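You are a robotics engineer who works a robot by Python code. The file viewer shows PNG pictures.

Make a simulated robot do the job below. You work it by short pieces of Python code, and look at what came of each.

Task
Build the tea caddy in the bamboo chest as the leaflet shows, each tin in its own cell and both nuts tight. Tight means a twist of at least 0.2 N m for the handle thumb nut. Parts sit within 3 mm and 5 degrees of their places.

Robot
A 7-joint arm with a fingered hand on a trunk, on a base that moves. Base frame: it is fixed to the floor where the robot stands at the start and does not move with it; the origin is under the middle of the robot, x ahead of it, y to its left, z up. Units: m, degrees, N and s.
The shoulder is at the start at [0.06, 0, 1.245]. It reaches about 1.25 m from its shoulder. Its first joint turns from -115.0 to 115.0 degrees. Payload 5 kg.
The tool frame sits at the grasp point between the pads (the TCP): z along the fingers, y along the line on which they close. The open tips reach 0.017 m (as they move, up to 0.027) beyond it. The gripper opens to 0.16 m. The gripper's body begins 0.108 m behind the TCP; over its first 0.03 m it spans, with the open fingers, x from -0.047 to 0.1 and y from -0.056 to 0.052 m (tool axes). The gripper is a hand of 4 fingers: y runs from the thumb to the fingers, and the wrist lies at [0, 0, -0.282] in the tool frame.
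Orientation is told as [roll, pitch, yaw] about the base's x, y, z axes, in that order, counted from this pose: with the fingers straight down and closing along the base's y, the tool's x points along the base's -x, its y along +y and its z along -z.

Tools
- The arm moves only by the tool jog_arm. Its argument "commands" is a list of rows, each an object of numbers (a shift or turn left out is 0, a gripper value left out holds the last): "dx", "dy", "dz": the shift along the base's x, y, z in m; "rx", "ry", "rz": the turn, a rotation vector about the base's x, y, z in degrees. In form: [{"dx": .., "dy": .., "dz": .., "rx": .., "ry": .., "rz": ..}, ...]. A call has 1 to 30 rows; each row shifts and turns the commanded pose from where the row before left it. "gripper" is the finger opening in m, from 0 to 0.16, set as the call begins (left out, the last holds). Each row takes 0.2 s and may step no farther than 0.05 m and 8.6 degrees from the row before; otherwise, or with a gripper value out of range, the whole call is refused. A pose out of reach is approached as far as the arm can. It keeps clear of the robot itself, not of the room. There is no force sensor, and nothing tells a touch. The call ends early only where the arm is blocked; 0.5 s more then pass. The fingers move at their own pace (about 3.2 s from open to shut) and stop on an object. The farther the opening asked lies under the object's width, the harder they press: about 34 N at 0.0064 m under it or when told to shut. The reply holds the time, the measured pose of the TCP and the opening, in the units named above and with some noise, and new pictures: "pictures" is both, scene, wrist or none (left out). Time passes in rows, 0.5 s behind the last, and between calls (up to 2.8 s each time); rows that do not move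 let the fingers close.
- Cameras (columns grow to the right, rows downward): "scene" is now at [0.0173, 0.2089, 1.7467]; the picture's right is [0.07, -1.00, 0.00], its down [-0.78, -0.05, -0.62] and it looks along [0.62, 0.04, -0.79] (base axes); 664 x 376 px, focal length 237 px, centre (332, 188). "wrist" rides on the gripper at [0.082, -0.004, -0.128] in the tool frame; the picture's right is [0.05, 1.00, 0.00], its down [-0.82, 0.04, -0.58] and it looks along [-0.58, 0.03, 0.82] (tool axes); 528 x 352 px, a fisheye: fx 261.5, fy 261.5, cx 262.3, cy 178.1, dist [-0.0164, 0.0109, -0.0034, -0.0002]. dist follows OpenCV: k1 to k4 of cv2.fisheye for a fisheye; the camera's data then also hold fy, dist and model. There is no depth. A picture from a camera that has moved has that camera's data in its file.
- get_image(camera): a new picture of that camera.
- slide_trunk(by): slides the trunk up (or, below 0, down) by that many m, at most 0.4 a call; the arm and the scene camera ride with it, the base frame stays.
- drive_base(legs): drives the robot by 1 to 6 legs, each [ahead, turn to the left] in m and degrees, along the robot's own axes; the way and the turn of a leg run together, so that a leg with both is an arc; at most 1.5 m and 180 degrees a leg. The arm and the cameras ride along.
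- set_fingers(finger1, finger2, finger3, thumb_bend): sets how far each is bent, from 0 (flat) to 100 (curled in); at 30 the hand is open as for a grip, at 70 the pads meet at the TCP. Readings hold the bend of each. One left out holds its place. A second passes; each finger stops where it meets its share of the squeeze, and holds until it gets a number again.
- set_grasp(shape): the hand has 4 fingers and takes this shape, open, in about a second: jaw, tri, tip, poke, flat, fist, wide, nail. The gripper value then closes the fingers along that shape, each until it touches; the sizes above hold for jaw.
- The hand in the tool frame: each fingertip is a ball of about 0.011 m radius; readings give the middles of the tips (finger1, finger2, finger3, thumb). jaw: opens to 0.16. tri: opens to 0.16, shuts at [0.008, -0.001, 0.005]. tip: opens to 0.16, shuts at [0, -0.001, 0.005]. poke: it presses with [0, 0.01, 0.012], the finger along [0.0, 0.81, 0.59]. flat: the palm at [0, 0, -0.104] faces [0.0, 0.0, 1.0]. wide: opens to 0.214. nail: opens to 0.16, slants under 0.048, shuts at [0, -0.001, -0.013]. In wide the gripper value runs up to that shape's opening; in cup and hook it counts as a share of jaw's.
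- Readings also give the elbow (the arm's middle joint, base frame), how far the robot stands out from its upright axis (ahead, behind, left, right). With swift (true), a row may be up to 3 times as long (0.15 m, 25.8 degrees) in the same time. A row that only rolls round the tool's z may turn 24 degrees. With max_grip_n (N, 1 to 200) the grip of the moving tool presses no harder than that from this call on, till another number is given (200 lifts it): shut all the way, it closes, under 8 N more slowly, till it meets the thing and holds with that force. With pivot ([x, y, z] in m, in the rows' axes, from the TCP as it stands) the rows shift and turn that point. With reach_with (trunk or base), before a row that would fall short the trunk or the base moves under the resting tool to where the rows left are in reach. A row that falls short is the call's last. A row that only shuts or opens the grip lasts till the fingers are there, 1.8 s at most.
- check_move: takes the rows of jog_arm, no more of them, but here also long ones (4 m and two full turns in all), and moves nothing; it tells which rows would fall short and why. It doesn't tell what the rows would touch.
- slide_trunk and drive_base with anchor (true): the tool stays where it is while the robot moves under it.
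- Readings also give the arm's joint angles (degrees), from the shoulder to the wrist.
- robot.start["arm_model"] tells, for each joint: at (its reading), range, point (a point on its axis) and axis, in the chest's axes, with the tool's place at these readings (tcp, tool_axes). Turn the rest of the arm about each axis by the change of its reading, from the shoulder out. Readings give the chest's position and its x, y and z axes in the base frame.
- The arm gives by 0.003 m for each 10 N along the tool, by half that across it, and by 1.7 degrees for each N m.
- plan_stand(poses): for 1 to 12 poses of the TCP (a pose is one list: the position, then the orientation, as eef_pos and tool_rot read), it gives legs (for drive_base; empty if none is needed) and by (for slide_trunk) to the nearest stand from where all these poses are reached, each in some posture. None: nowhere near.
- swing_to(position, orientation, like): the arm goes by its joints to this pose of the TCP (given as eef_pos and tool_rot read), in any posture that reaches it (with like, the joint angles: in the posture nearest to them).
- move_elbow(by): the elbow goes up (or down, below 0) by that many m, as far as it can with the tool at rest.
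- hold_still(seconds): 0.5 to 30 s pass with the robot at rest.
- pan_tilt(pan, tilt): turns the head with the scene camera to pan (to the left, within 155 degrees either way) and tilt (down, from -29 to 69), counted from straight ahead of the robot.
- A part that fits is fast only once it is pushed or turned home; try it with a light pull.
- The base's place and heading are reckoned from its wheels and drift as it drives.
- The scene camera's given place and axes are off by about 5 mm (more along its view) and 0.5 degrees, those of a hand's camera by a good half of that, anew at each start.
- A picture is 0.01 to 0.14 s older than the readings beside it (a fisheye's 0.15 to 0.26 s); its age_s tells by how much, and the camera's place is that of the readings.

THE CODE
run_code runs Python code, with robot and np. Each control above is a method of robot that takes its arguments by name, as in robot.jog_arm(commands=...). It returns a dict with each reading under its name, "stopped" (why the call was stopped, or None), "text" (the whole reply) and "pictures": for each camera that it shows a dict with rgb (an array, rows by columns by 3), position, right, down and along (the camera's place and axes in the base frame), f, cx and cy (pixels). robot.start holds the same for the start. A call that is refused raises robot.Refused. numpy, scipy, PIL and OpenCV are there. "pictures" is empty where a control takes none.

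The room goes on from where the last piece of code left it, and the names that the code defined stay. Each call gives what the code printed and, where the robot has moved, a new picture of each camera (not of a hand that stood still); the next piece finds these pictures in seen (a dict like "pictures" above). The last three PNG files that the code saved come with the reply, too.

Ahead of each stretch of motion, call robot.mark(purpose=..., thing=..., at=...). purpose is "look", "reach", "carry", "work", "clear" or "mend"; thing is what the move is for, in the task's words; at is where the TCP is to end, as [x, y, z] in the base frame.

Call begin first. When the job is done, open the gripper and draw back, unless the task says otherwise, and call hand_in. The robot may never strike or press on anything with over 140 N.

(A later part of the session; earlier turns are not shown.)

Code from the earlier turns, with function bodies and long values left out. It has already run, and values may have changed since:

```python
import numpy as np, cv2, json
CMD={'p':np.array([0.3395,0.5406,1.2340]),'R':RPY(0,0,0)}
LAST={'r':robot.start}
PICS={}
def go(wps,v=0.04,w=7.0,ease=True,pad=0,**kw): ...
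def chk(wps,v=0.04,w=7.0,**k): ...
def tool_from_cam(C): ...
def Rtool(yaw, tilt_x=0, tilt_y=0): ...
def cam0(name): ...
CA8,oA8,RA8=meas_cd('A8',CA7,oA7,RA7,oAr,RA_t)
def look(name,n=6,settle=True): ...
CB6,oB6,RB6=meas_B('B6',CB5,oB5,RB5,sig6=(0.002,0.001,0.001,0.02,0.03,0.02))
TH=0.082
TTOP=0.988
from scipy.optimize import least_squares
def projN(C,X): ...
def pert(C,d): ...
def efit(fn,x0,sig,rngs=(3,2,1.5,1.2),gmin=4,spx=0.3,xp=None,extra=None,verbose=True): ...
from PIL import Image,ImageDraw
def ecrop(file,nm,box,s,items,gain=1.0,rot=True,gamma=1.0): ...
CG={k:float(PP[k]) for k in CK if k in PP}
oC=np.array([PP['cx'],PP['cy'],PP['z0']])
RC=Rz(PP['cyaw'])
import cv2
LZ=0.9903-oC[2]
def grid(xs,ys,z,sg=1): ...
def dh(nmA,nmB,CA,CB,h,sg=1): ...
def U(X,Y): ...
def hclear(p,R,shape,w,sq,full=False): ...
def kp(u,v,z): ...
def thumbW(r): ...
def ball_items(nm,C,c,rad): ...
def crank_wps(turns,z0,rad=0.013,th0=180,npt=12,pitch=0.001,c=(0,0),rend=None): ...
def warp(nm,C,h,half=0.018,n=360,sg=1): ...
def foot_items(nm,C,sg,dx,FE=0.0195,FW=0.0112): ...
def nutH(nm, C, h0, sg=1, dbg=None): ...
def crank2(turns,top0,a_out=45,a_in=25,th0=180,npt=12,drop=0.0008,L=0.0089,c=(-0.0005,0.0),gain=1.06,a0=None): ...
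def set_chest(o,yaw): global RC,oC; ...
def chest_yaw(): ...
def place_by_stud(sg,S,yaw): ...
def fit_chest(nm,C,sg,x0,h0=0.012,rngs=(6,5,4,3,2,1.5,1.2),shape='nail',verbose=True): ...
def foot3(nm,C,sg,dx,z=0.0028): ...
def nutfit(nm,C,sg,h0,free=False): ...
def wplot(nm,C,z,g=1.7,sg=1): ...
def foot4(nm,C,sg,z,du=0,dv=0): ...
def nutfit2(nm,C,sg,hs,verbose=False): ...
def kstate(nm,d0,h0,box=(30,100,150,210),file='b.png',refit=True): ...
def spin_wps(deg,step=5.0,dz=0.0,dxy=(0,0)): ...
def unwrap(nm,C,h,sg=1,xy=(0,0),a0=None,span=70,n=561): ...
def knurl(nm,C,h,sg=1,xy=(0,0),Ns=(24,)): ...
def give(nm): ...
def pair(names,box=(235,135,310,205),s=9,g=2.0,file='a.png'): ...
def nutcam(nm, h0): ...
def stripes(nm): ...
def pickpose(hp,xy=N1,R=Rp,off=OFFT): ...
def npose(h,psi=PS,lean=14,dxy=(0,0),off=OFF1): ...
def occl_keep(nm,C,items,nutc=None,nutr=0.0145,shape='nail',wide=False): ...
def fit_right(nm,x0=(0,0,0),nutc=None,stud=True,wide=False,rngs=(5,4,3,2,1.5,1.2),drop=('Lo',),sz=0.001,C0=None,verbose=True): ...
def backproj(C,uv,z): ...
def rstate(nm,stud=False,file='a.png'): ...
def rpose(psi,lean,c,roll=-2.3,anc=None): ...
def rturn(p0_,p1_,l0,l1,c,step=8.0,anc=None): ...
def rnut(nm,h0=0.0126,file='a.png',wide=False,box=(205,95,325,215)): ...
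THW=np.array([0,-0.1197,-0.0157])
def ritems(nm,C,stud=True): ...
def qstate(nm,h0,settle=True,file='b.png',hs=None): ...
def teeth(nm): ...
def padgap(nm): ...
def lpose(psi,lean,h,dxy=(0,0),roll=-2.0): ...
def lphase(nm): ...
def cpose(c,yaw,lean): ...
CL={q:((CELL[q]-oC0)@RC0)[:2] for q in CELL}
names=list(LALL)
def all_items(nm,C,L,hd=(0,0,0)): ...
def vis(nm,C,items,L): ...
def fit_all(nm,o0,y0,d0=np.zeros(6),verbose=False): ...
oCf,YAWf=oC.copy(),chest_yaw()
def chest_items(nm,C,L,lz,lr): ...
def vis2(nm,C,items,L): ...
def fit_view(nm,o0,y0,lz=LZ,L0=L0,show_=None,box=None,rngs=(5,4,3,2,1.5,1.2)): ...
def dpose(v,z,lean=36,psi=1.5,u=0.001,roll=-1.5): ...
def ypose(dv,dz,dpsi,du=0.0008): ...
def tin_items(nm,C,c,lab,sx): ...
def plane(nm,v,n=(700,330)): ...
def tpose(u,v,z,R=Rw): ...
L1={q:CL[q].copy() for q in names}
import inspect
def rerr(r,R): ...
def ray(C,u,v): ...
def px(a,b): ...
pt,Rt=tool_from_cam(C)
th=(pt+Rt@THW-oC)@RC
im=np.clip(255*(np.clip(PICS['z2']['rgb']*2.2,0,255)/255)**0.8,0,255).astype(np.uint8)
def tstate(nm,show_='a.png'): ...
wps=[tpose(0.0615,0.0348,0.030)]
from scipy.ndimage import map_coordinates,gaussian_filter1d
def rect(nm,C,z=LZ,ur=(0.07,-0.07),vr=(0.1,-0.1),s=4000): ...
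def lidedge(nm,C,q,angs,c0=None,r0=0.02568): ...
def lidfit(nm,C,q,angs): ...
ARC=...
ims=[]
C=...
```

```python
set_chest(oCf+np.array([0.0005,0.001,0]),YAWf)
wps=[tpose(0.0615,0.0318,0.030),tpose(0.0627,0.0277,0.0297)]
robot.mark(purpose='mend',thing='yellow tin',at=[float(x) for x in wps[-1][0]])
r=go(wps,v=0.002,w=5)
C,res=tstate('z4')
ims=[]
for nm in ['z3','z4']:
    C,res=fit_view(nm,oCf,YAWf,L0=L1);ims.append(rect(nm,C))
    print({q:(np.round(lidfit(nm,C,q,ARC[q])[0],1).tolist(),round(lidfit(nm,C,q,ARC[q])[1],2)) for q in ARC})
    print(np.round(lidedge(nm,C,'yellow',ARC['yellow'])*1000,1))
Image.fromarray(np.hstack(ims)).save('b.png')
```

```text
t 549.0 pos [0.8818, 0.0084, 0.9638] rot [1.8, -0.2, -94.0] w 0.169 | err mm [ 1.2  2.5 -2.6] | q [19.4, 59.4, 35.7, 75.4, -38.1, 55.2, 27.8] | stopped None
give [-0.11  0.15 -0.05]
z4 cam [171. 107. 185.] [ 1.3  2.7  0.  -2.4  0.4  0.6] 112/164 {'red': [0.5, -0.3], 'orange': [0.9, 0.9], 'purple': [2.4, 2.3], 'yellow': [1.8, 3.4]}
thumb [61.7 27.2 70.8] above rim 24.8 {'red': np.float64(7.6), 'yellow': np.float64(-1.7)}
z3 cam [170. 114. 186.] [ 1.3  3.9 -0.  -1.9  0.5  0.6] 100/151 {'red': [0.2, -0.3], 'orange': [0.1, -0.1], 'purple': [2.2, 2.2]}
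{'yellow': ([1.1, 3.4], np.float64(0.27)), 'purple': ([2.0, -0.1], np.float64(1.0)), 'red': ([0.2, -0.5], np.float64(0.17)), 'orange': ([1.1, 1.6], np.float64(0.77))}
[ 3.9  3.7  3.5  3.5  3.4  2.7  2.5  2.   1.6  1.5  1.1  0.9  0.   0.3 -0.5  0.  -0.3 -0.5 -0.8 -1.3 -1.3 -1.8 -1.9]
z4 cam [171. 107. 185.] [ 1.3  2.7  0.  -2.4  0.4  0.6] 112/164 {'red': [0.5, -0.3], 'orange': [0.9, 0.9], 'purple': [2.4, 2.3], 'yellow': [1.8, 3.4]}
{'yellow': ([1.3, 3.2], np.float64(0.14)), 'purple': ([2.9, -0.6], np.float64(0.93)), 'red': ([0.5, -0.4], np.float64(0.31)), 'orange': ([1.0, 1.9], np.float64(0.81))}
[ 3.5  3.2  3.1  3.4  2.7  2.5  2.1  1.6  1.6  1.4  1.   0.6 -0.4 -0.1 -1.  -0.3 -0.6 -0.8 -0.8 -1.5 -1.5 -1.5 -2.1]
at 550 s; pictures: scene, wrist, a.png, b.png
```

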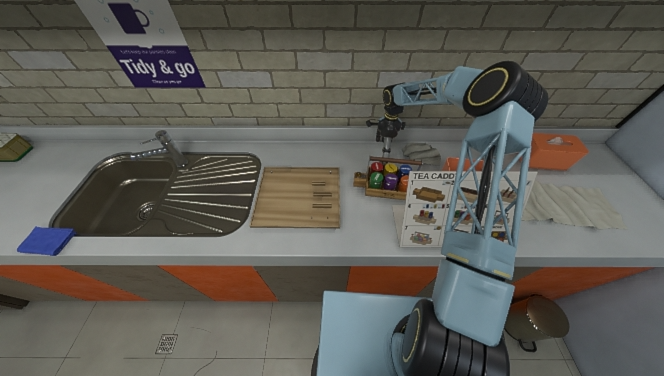

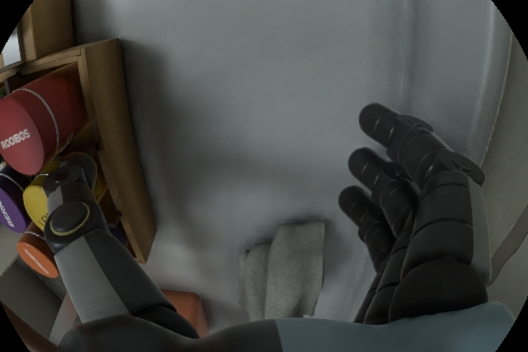

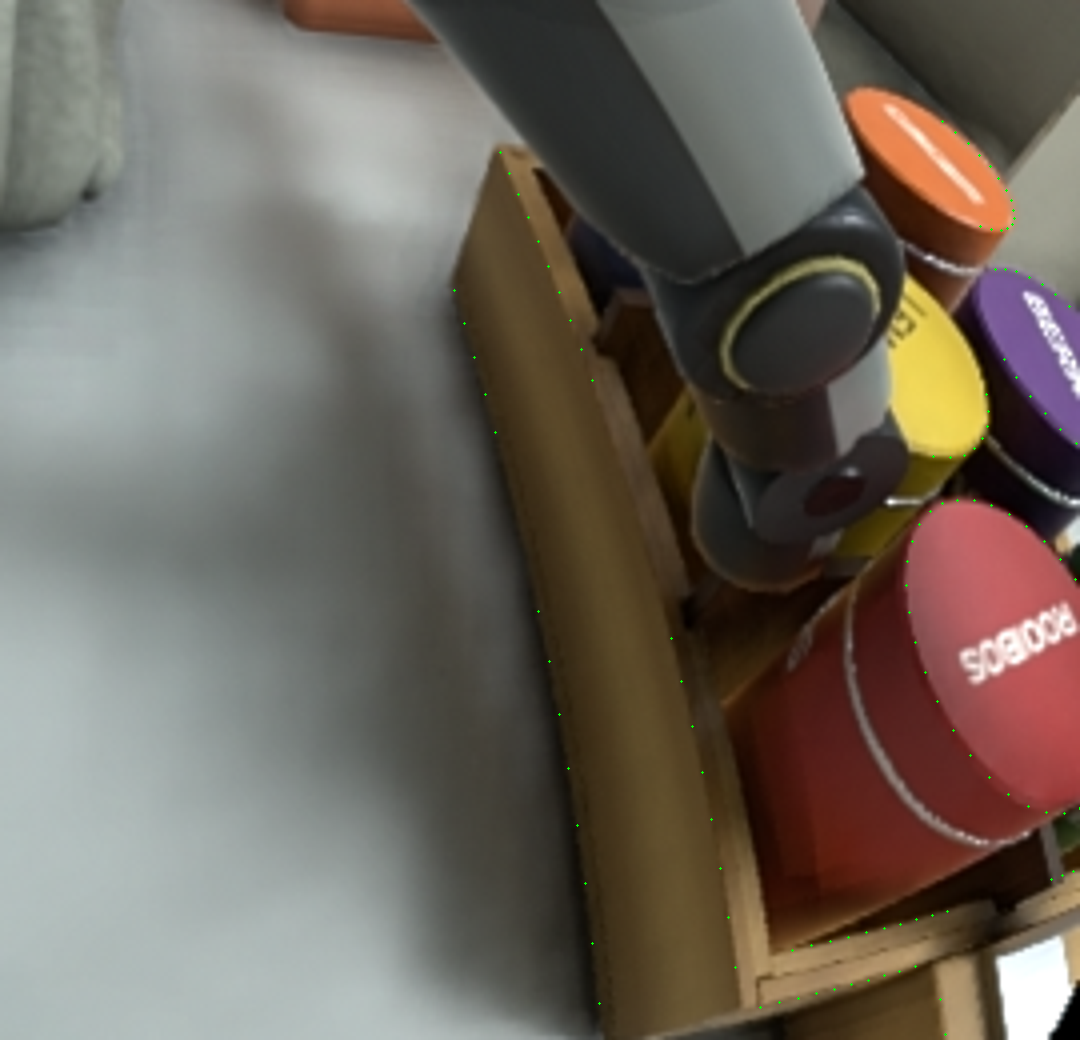

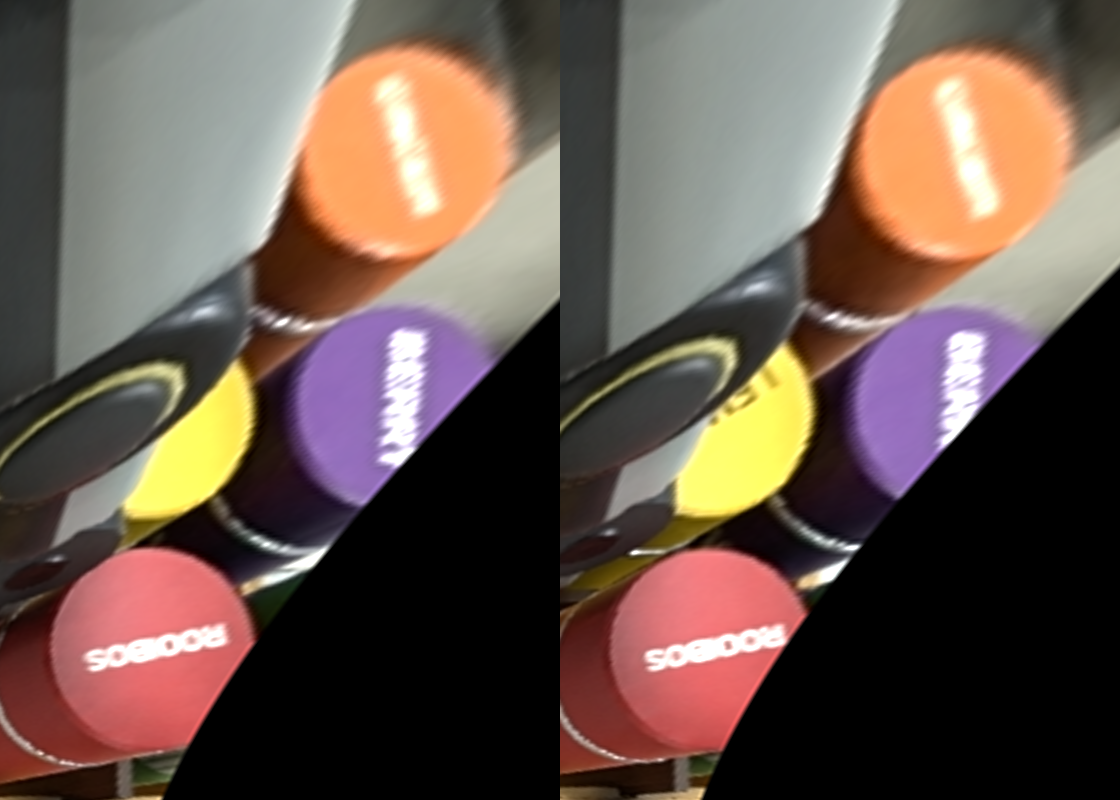

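```python
set_chest(oCf+np.array([0.0005,0.001,0]),YAWf)
wps=[tpose(0.0633,0.0232,0.0294)]
robot.mark(purpose='mend',thing='yellow tin',at=[float(x) for x in wps[-1][0]])
r=go(wps,v=0.002,w=5)
C,res=tstate('z5')
ims=[]
for nm in ['z4','z5']:
    C,res=fit_view(nm,oCf,YAWf,L0=L1);ims.append(rect(nm,C))
    print({q:(np.round(lidfit(nm,C,q,ARC[q])[0],1).tolist(),round(lidfit(nm,C,q,ARC[q])[1],2)) for q in ARC})
    print(np.round(lidedge(nm,C,'yellow',ARC['yellow'])*1000,1))
Image.fromarray(np.hstack(ims)).save('b.png')
```

```text
t 550.4 pos [0.8812, 0.004, 0.9627] rot [1.9, -0.2, -94.1] w 0.169 | err mm [ 0.3  2.7 -3.4] | q [19.7, 59.4, 35.7, 75.5, -38.1, 55.1, 27.4] | stopped None
give [-0.13  0.04 -0.01]
z5 cam [172. 101. 185.] [ 0.5  3.   0.3 -3.2  0.7  0.8] 113/164 {'red': [0.4, -0.8], 'orange': [0.6, 0.5], 'purple': [2.0, 2.1], 'yellow': [-0.0, -0.1]}
thumb [62.1 22.  70.5] above rim 24.5 {'red': np.float64(11.5), 'yellow': np.float64(-1.0)}
z4 cam [171. 107. 185.] [ 1.3  2.7  0.  -2.4  0.4  0.6] 112/164 {'red': [0.5, -0.3], 'orange': [0.9, 0.9], 'purple': [2.4, 2.3], 'yellow': [1.8, 3.4]}
{'yellow': ([1.3, 3.2], np.float64(0.14)), 'purple': ([2.9, -0.6], np.float64(0.93)), 'red': ([0.5, -0.4], np.float64(0.31)), 'orange': ([1.0, 1.9], np.float64(0.81))}
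[ 3.5  3.2  3.1  3.4  2.7  2.5  2.1  1.6  1.6  1.4  1.   0.6 -0.4 -0.1 -1.  -0.3 -0.6 -0.8 -0.8 -1.5 -1.5 -1.5 -2.1]
z5 cam [172. 101. 185.] [ 0.5  3.   0.3 -3.2  0.7  0.8] 113/164 {'red': [0.4, -0.8], 'orange': [0.6, 0.5], 'purple': [2.0, 2.1], 'yellow': [-0.0, -0.1]}
{'yellow': ([-0.3, -0.3], np.float64(0.16)), 'purple': ([2.3, -1.5], np.float64(1.04)), 'red': ([0.3, -0.9], np.float64(0.23)), 'orange': ([0.9, 1.4], np.float64(0.62))}
[-0.1 -0.3 -0.3  1.1  0.5  0.  -0.1 -0.1  0.1 -0.1 -0.3  0.   0.  -0.1 -0.3  0.4  0.   0.   0.5  0.4  0.8  0.9  1.3]
at 551 s; pictures: scene, wrist, a.png, b.png
```

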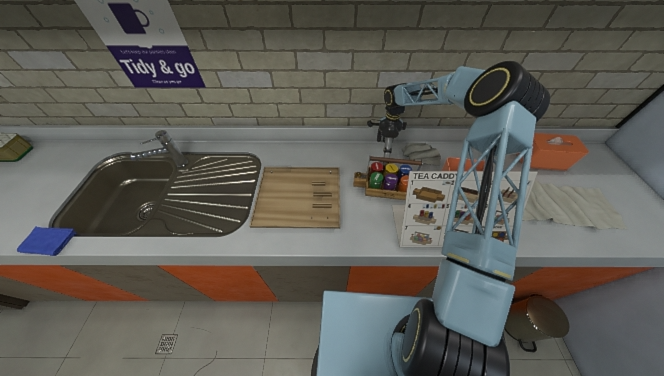

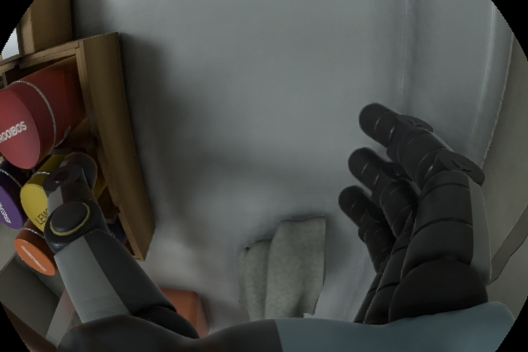

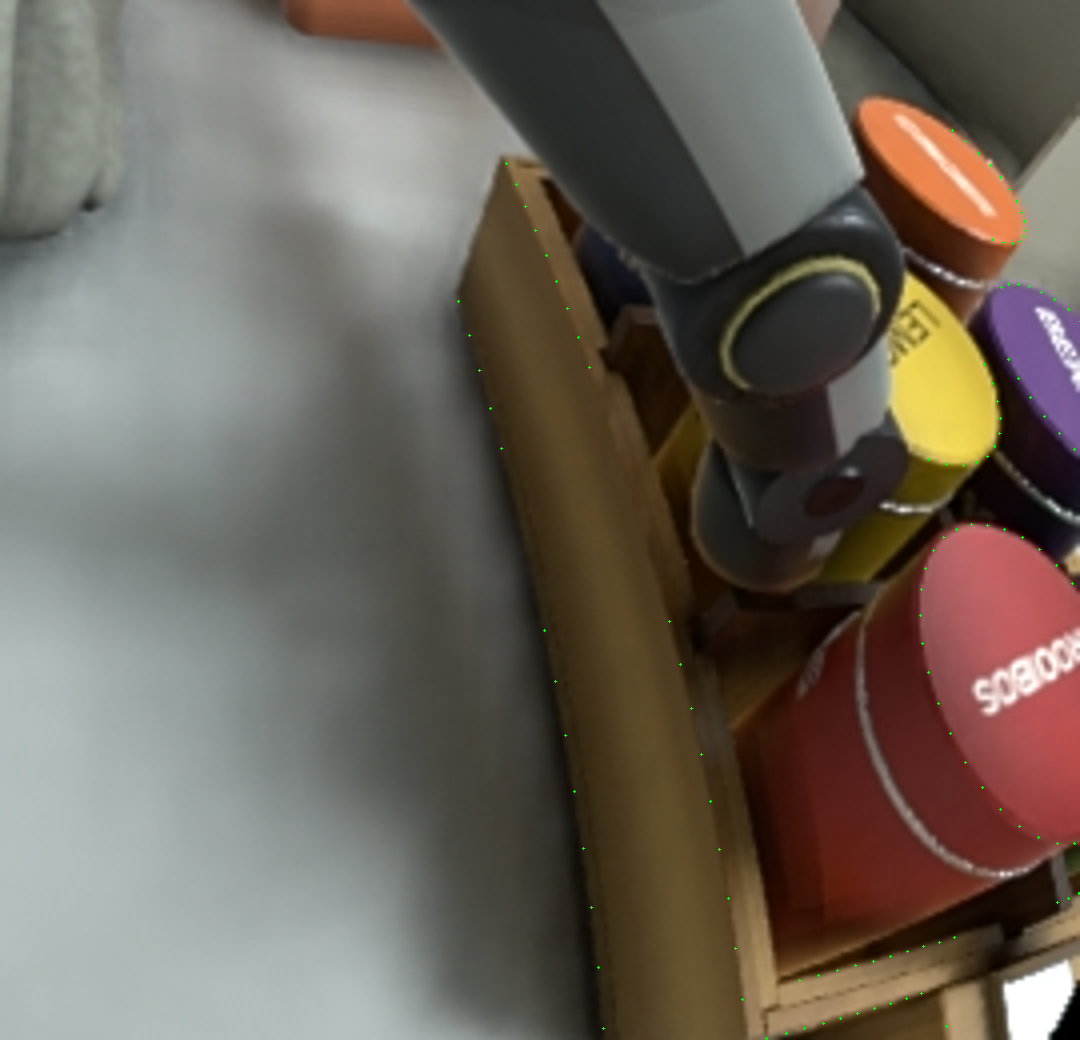

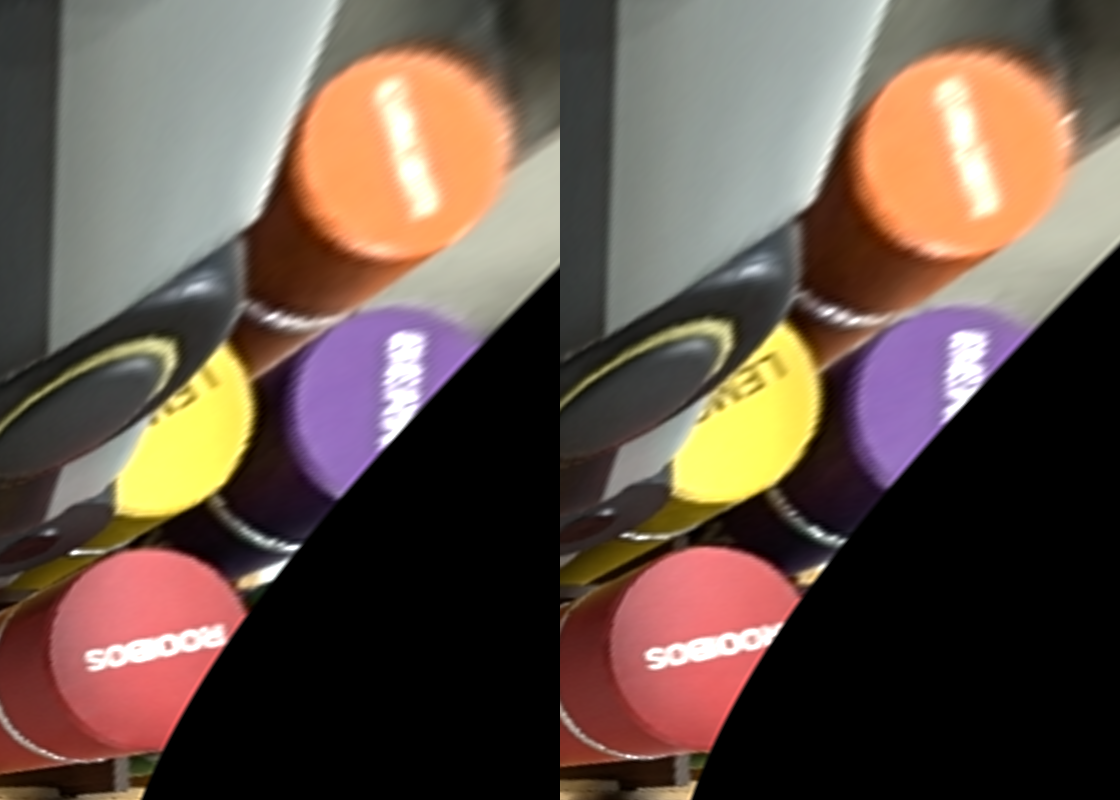

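```python
for k in ['Hh','HG','DG','DH','DV','HP']:
    if k in globals(): print(k,globals()[k] if not hasattr(globals()[k],'shape') or np.size(globals()[k])<30 else np.shape(globals()[k]))
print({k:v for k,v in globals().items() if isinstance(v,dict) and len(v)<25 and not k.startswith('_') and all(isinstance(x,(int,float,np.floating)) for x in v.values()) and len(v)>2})
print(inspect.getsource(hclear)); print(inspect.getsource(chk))
```

```text
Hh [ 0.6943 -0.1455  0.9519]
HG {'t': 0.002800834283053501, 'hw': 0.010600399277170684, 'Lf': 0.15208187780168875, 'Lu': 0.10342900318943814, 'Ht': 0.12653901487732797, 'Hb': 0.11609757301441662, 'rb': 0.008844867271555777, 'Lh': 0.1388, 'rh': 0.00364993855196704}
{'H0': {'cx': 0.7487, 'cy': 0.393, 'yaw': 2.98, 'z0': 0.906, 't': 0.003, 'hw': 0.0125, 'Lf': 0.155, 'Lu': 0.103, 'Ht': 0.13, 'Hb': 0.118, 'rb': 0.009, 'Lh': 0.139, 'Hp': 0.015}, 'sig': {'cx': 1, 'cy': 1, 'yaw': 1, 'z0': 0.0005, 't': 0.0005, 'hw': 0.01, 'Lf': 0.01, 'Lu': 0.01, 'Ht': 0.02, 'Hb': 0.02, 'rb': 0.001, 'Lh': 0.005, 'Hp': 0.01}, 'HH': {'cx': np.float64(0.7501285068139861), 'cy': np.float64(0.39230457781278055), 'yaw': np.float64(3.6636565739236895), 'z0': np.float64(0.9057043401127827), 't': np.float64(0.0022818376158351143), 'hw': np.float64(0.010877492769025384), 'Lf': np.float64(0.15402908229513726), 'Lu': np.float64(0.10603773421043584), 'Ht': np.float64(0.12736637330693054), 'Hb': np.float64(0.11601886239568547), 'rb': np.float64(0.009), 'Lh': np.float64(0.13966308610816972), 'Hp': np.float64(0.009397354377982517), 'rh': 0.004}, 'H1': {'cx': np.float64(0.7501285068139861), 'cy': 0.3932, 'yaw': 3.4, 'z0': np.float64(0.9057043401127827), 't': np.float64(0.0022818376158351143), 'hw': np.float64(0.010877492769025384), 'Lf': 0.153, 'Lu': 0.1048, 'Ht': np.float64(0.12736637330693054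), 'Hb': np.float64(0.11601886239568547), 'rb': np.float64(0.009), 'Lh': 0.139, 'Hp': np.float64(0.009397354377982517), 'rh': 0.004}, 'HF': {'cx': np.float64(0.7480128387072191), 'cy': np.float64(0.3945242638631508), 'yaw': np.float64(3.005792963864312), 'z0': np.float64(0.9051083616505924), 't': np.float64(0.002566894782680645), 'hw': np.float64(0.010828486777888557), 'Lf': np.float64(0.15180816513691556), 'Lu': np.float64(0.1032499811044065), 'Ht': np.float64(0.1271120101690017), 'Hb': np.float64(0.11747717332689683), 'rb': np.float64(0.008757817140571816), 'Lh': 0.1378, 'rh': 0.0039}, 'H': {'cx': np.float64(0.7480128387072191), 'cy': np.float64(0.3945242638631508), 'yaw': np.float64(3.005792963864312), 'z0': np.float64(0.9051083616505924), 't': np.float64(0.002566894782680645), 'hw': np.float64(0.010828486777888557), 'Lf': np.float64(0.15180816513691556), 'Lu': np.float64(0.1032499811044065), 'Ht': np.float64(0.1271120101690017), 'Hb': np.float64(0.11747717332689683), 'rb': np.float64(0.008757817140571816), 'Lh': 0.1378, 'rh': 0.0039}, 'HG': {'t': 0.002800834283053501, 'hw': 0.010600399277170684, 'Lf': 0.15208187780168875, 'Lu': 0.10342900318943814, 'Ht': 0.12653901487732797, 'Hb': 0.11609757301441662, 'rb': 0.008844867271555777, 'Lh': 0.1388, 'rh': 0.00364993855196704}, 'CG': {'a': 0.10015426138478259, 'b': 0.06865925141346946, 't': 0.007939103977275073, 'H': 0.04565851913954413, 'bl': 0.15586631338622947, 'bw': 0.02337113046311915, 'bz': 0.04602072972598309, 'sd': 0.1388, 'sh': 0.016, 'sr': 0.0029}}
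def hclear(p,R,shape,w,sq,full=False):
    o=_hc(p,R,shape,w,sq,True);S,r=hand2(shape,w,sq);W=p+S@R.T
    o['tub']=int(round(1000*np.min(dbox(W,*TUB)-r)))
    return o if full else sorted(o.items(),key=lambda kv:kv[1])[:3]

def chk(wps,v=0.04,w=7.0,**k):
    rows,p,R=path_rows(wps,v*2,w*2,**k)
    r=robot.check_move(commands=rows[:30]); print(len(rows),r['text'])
at 551 s; pictures: none, as the robot has not moved
```

```python
set_chest(oCf+np.array([0.0005,0.001,0]),YAWf)
Rv=Rtool(-90+YAWf,0,17);pv=oC+RC@np.array([0.0,0.05,0.245])
wps=[tpose(0.072,0.030,0.035),tpose(0.078,0.036,0.08),tpose(0.072,0.045,0.175,R=Rtool(-90+YAWf,-1,8)),(pv,Rv)]
chk(wps,v=0.025,w=6)
robot.mark(purpose='clear',thing='yellow tin',at=[float(x) for x in pv])
r=go(wps,v=0.025,w=6)
look('z6',n=12);print(give('z6'))
C,res=fit_view('z6',oCf,YAWf,L0=CL,show_='a.png',box=(130,20,400,330))
Image.fromarray(rect('z6',C,ur=(0.08,-0.08),vr=(0.12,-0.12))).save('b.png')
```

```text
8 every row is in reach
fingertips at the last pose, as now bent (base frame): [[0.769, 0.07, 1.147], [0.767, 0.042, 1.138], [0.765, 0.013, 1.129], [0.587, 0.048, 1.159]]
t 554.4 pos [0.7053, 0.0462, 1.1443] rot [0.1, 17.0, -93.8] w 0.169 | err mm [ 0.6  5.  -1.8] | q [43.9, 38.1, 56.2, 103.6, -18.2, 51.3, 19.9] | stopped None
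[ 0.05 -0.02  0.18]
z6 cam [ -2.  91. 388.] [-0.7  0.9 -0.   1.5 -0.2  0.2] 269/273 {'green': [1.7, -1.5], 'red': [-0.2, -0.3], 'orange': [-1.3, -0.9], 'blue': [1.4, 0.7], 'purple': [1.4, 1.2], 'yellow': [-1.8, -1.2]}
at 555 s; pictures: scene, wrist, a.png, b.png
```

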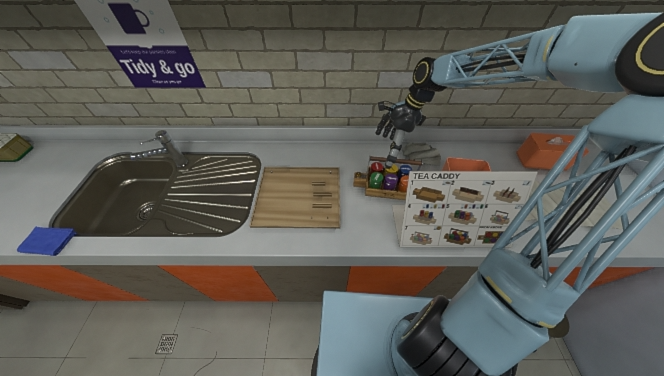

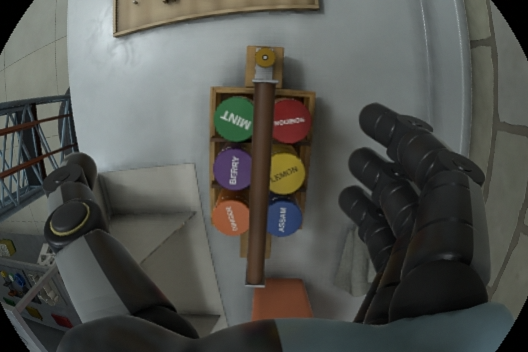

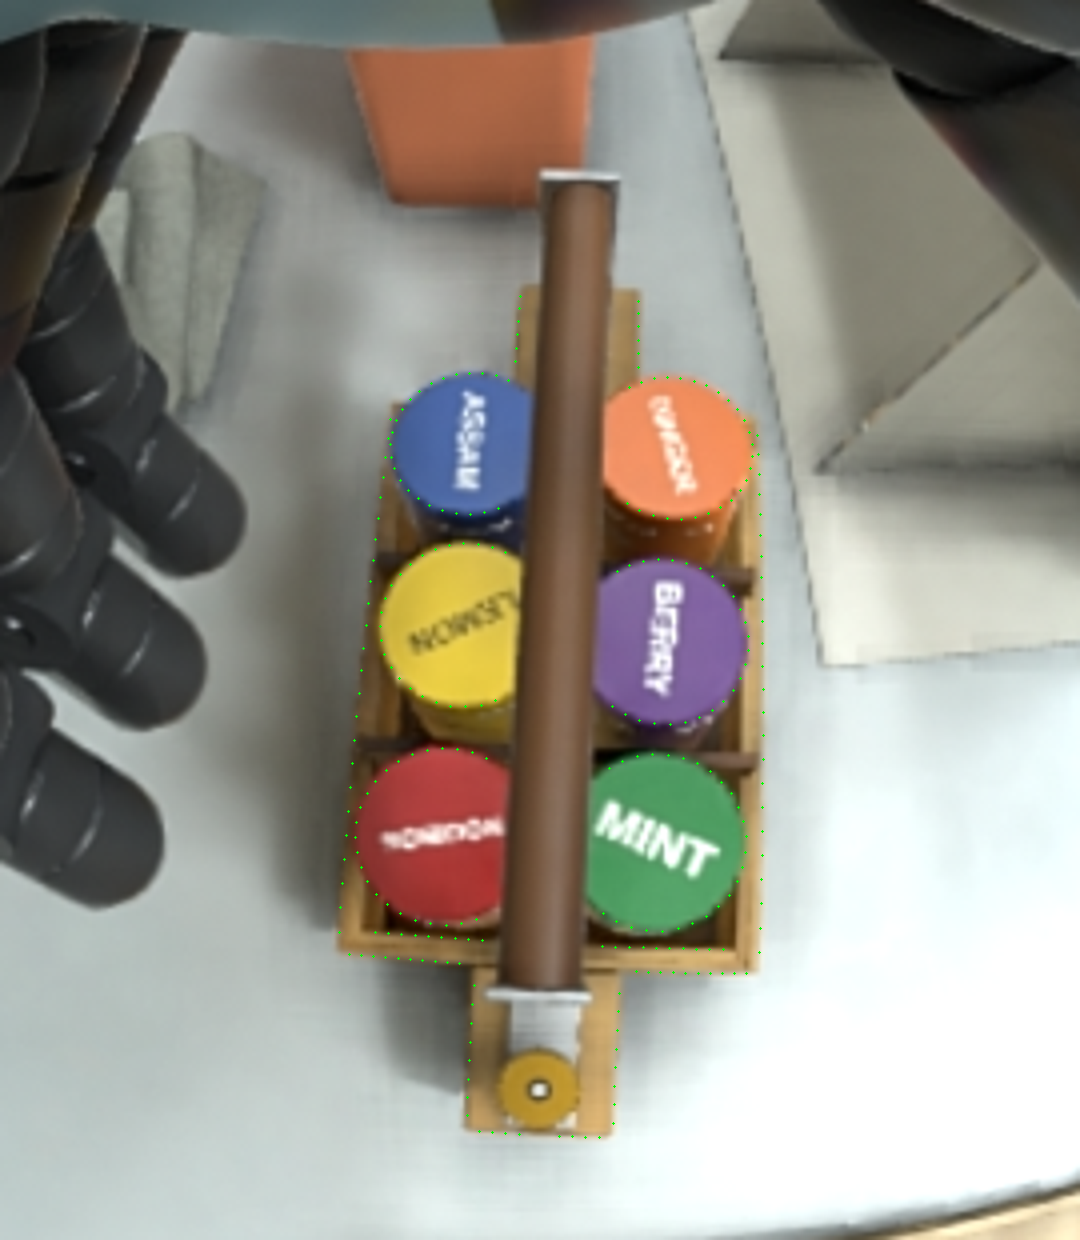

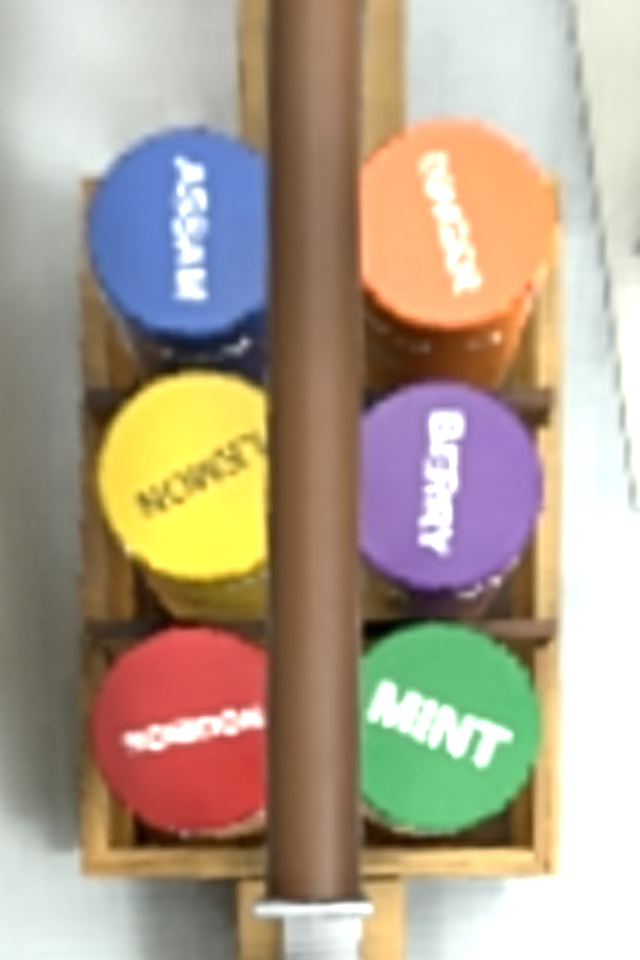

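```python
print(list(PICS.keys()))
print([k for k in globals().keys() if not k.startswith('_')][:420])
import os;print(sorted(os.listdir('.')))
```

```text
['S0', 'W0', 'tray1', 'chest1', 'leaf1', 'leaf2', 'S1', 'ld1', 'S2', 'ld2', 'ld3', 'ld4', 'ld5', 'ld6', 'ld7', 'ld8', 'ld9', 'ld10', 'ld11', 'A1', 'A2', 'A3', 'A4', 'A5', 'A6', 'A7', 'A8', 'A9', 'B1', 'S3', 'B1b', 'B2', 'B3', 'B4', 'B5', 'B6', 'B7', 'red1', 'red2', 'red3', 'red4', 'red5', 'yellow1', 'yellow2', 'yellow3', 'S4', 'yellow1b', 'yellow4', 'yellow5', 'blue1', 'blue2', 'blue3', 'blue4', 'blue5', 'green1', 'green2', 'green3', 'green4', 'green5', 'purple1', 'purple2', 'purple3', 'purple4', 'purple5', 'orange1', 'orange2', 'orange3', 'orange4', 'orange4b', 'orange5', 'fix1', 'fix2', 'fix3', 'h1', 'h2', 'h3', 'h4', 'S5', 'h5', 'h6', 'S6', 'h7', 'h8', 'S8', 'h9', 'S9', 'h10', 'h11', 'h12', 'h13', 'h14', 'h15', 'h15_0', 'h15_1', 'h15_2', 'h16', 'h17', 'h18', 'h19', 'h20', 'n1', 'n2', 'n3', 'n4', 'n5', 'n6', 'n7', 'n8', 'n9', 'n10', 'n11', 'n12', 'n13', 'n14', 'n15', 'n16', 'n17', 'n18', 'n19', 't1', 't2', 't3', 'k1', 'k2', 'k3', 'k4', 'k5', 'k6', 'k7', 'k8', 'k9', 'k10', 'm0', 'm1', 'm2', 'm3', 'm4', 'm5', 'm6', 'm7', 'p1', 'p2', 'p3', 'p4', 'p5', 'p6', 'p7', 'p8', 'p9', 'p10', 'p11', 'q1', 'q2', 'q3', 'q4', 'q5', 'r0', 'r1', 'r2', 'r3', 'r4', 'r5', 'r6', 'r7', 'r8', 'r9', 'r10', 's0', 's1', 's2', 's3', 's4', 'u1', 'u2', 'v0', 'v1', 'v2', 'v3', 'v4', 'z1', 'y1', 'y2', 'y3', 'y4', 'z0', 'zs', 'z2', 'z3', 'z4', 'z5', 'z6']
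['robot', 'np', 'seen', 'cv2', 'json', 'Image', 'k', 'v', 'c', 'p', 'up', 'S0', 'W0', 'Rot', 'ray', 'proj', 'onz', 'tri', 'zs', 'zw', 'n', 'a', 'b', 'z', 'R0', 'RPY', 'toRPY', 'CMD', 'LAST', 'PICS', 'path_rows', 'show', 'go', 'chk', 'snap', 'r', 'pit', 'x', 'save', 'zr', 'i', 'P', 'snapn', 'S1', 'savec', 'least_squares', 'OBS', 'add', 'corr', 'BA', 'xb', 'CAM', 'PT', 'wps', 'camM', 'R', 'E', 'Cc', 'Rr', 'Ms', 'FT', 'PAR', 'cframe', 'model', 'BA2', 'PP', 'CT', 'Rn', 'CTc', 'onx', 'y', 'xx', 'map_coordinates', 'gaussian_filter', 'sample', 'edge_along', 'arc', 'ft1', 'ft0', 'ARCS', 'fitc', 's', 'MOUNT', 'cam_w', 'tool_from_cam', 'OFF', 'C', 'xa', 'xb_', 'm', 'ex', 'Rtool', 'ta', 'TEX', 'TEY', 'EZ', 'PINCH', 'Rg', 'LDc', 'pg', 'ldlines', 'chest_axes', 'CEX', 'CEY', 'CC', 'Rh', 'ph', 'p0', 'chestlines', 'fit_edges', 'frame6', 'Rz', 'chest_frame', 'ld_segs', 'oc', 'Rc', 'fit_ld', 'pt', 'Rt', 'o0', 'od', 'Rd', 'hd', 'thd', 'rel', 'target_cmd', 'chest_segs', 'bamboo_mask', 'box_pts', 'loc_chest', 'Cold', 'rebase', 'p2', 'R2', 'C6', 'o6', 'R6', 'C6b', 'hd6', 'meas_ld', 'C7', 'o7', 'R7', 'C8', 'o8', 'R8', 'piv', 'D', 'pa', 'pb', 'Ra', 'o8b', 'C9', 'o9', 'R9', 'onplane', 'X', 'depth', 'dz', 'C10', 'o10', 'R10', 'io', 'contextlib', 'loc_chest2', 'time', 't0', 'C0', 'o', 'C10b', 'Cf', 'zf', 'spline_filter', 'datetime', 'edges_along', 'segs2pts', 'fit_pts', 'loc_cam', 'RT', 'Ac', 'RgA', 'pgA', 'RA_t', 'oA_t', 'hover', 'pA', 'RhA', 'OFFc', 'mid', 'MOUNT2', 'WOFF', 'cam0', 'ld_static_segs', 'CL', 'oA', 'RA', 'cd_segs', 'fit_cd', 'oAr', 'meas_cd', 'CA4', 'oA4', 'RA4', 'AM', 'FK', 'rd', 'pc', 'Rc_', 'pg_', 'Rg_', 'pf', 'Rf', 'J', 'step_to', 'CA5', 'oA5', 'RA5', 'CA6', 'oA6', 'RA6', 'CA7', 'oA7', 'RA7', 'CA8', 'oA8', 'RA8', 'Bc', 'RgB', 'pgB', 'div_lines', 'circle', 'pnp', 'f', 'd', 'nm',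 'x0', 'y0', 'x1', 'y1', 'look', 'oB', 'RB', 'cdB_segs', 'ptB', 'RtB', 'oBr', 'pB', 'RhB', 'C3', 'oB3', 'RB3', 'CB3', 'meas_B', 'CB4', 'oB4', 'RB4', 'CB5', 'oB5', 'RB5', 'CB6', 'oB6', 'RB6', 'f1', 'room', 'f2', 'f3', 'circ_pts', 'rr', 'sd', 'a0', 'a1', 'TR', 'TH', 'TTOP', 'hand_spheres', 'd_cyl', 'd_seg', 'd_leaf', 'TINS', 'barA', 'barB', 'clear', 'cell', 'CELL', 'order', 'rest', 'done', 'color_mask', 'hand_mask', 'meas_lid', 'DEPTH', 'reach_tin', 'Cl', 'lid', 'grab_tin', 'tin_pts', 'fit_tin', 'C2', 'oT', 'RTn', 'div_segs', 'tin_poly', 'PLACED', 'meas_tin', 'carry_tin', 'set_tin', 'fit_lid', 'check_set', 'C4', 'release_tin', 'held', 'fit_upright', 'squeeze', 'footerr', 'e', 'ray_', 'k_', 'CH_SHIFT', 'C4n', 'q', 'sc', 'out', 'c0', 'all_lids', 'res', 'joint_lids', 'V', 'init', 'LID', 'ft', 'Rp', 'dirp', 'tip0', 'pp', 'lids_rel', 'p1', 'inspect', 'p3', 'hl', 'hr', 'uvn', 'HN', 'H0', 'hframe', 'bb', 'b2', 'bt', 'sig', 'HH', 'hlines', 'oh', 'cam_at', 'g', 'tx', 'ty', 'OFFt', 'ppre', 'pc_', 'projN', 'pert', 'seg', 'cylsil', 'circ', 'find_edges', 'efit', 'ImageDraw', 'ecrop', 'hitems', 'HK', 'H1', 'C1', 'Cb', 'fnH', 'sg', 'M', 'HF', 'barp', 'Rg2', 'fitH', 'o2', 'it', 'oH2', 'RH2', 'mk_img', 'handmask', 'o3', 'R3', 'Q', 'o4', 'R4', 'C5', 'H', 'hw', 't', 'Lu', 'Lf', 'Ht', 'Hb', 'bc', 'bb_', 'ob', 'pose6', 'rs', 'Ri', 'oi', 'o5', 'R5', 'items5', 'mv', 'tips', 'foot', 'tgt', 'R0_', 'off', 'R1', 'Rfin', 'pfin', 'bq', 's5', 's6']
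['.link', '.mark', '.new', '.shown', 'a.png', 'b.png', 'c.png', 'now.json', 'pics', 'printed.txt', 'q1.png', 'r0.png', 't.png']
at 555 s; pictures: none, as the robot has not moved
```

```python
print(oA8,oB6,TTOP,TH)
def big(nm,box=None,s=2,g=1.4,rot=False):
    I=Image.fromarray(np.clip(np.asarray(PICS[nm]['rgb'],float)*g,0,255).astype(np.uint8))
    if box: I=I.crop(box)
    I=I.resize((I.width*s,I.height*s),Image.BICUBIC)
    return I.rotate(180) if rot else I
big('leaf2').save('a.png');big('B7').save('b.png');big('fix3').save('c.png')
```

```text
[ 0.7074 -0.0329  0.966 ] [0.7011 0.0293 0.9974] 0.988 0.082
at 555 s; pictures: a.png, b.png, c.png
```

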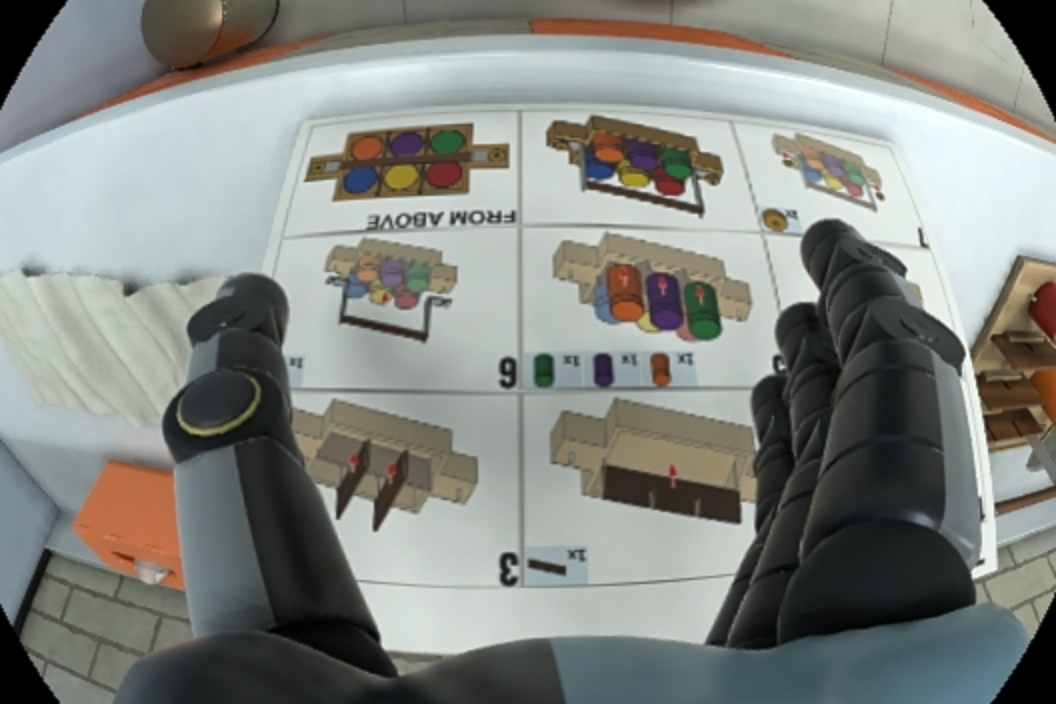

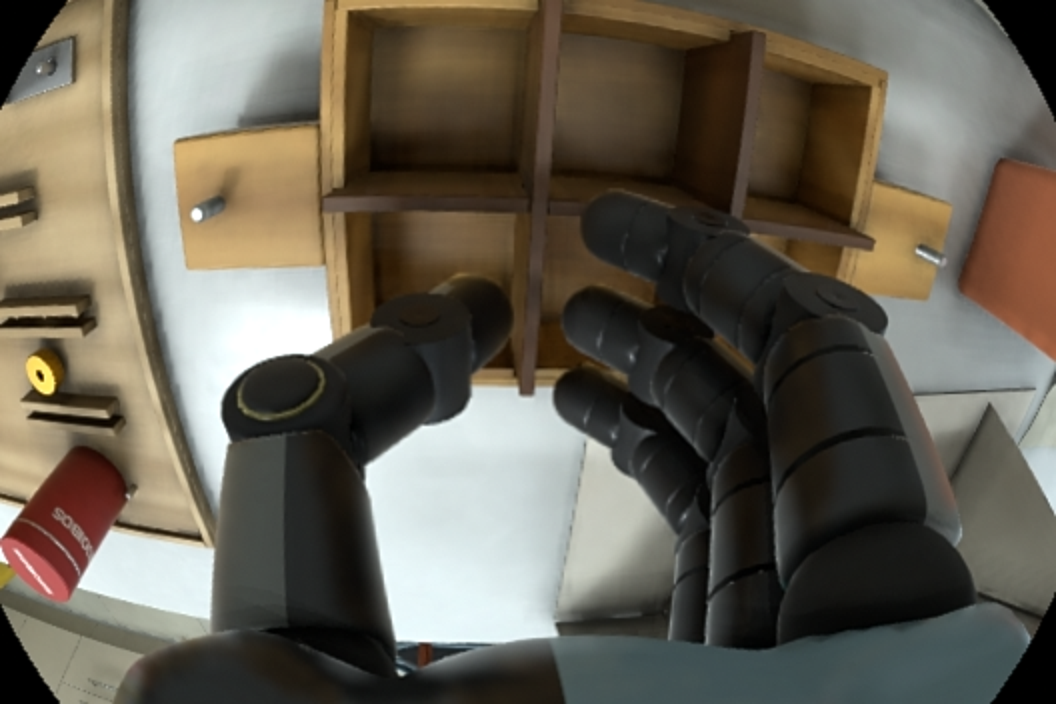

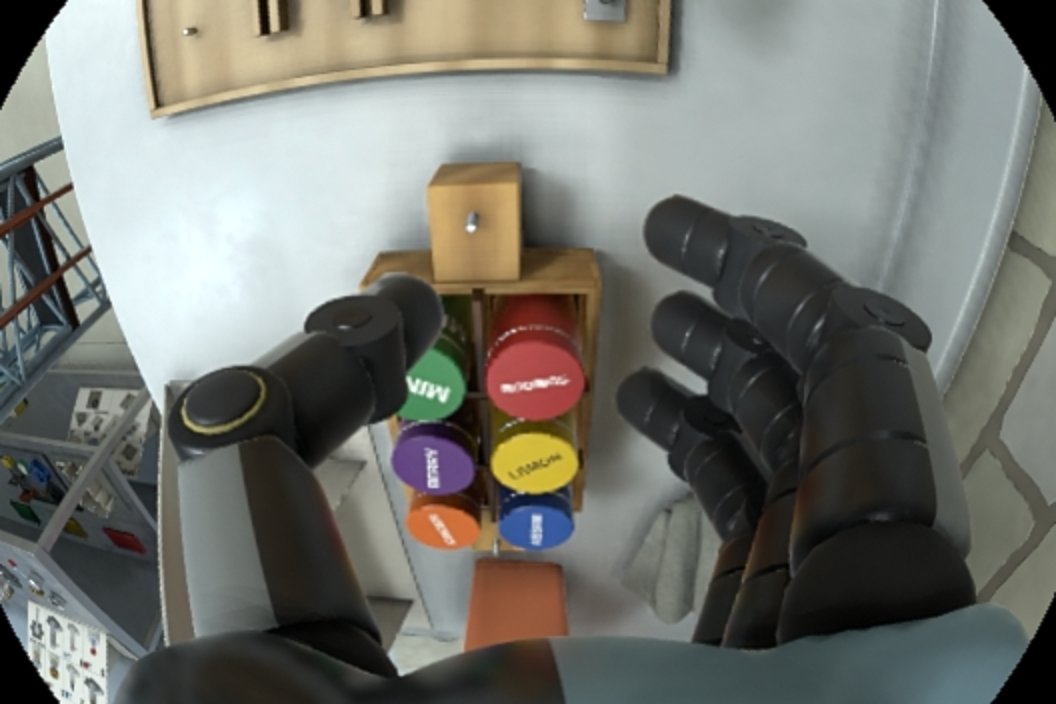

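```python
VW=['z0','z6']
set_chest(oCf,YAWf)
Lb={'z0':{q:CL[q]+np.array(v)/1000 for q,v in {'green':[1.4,-2.4],'red':[0.5,-1.8],'orange':[-0.5,0.8],'blue':[0.7,2.0],'purple':[1.5,1.6],'yellow':[-0.3,4.2]}.items()},
    'z6':{q:CL[q]+np.array(v)/1000 for q,v in {'green':[1.7,-1.5],'red':[-0.2,-0.3],'orange':[-1.3,-0.9],'blue':[1.4,0.7],'purple':[1.4,1.2],'yellow':[-1.8,-1.2]}.items()}}
KP={nm:vis2(nm,cam0(nm),chest_items(nm,cam0(nm),Lb[nm],LZ,0.02568),Lb[nm]) for nm in VW}
def fj(x):
    out=[]
    for j,nm in enumerate(VW):
        y=x[6*j:6*j+6];set_chest(oCf+np.r_[y[0],y[1],0],YAWf+y[2]);C2=pert(cam0(nm),np.r_[0,0,y[3],y[4],y[5],0])
        L={q:Lb['z6'][q]+x[14+2*i:16+2*i] for i,q in enumerate(names)}
        if nm=='z0':
            L['red']=Lb['z0']['red']+x[26:28];L['yellow']=Lb['z0']['yellow']+x[28:30]
        out+=[(a,b,X[k],T[k],l) for (a,b,X,T,l),k in zip(chest_items(nm,C2,L,LZ+x[12],0.02568+x[13]),KP[nm]) if k.sum()>=3]
    return out
x,sd,M=efit(fj,np.zeros(30),[0.004,0.004,1.5,0.003,0.5,0.5]*2+[0.003,0.001]+[0.002]*16,rngs=(5,4,3,2,1.5,1.2),verbose=False)
print(np.round(x[:12]*([1e3,1e3,1,1e3,1,1]*2),1),'lz',(LZ+x[12])*1000,'lr',25.68+x[13]*1000,sum(ok.sum() for _,_,ok in M),sum(len(ok) for _,_,ok in M))
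for i,q in enumerate(names):
    d=(Lb['z6'][q]+x[14+2*i:16+2*i]-CL[q])*1000;print(q,np.round(d,1),round(np.hypot(*d),1),np.round(sd[14+2*i:16+2*i]*1000,2))
# dividers' tops at rim+14.4 mm
def divitems(nm,C):
    it=[];h=CG['H']+0.0144
    for v in (0.0315,-0.0315):
        for s in(1,-1):
            X=np.c_[np.linspace(-0.0655,0.0655,40),np.full(40,v+s*0.0024),np.full(40,h)];it.append((nm,C,oC+X@RC.T,X,'d'))
    for s in(1,-1):
        X=np.c_[np.full(60,s*0.0024),np.linspace(-0.097,0.097,60),np.full(60,h)];it.append((nm,C,oC+X@RC.T,X,'d'))
    return it
C,res=fit_view('z5',oCf,YAWf,L0=L1);ecrop('a.png','z5',(0,80,140,260),6,divitems('z5',C),gain=2.5,gamma=0.8)
C,res=fit_view('z6',oCf,YAWf,L0=Lb['z6']);ecrop('b.png','z6',(200,75,330,245),7,divitems('z6',C),gain=1.8,gamma=0.8)
```

```text
[ 0.2  1.3 -0.2 -0.6  0.1  0.3 -0.1  2.1 -0.1  1.1  0.   0.1] lz 89.27776733679522 lr 25.701352972603708 512 528
green [ 1.7 -1.6] 2.4 [0.19 0.2 ]
red [-0.4 -0.4] 0.6 [0.21 0.21]
orange [-1.  -0.4] 1.1 [0.21 0.26]
blue [0.9 1.1] 1.4 [0.18 0.29]
purple [1.4 1.3] 1.9 [0.2  0.23]
yellow [-2.1 -1.1] 2.3 [0.2  0.25]
z5 cam [172. 101. 185.] [ 0.5  3.   0.3 -3.2  0.7  0.8] 113/164 {'red': [0.4, -0.8], 'orange': [0.6, 0.5], 'purple': [2.0, 2.1], 'yellow': [-0.0, -0.1]}
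z6 cam [ -2.  91. 387.] [-0.6  1.2 -0.   1.4 -0.1  0.2] 265/269 {'green': [1.7, -1.4], 'red': [-0.2, -0.3], 'orange': [-1.5, -0.8], 'blue': [1.4, 0.7], 'purple': [1.4, 1.2], 'yellow': [-1.8, -1.2]}
at 555 s; pictures: a.png, b.png
```

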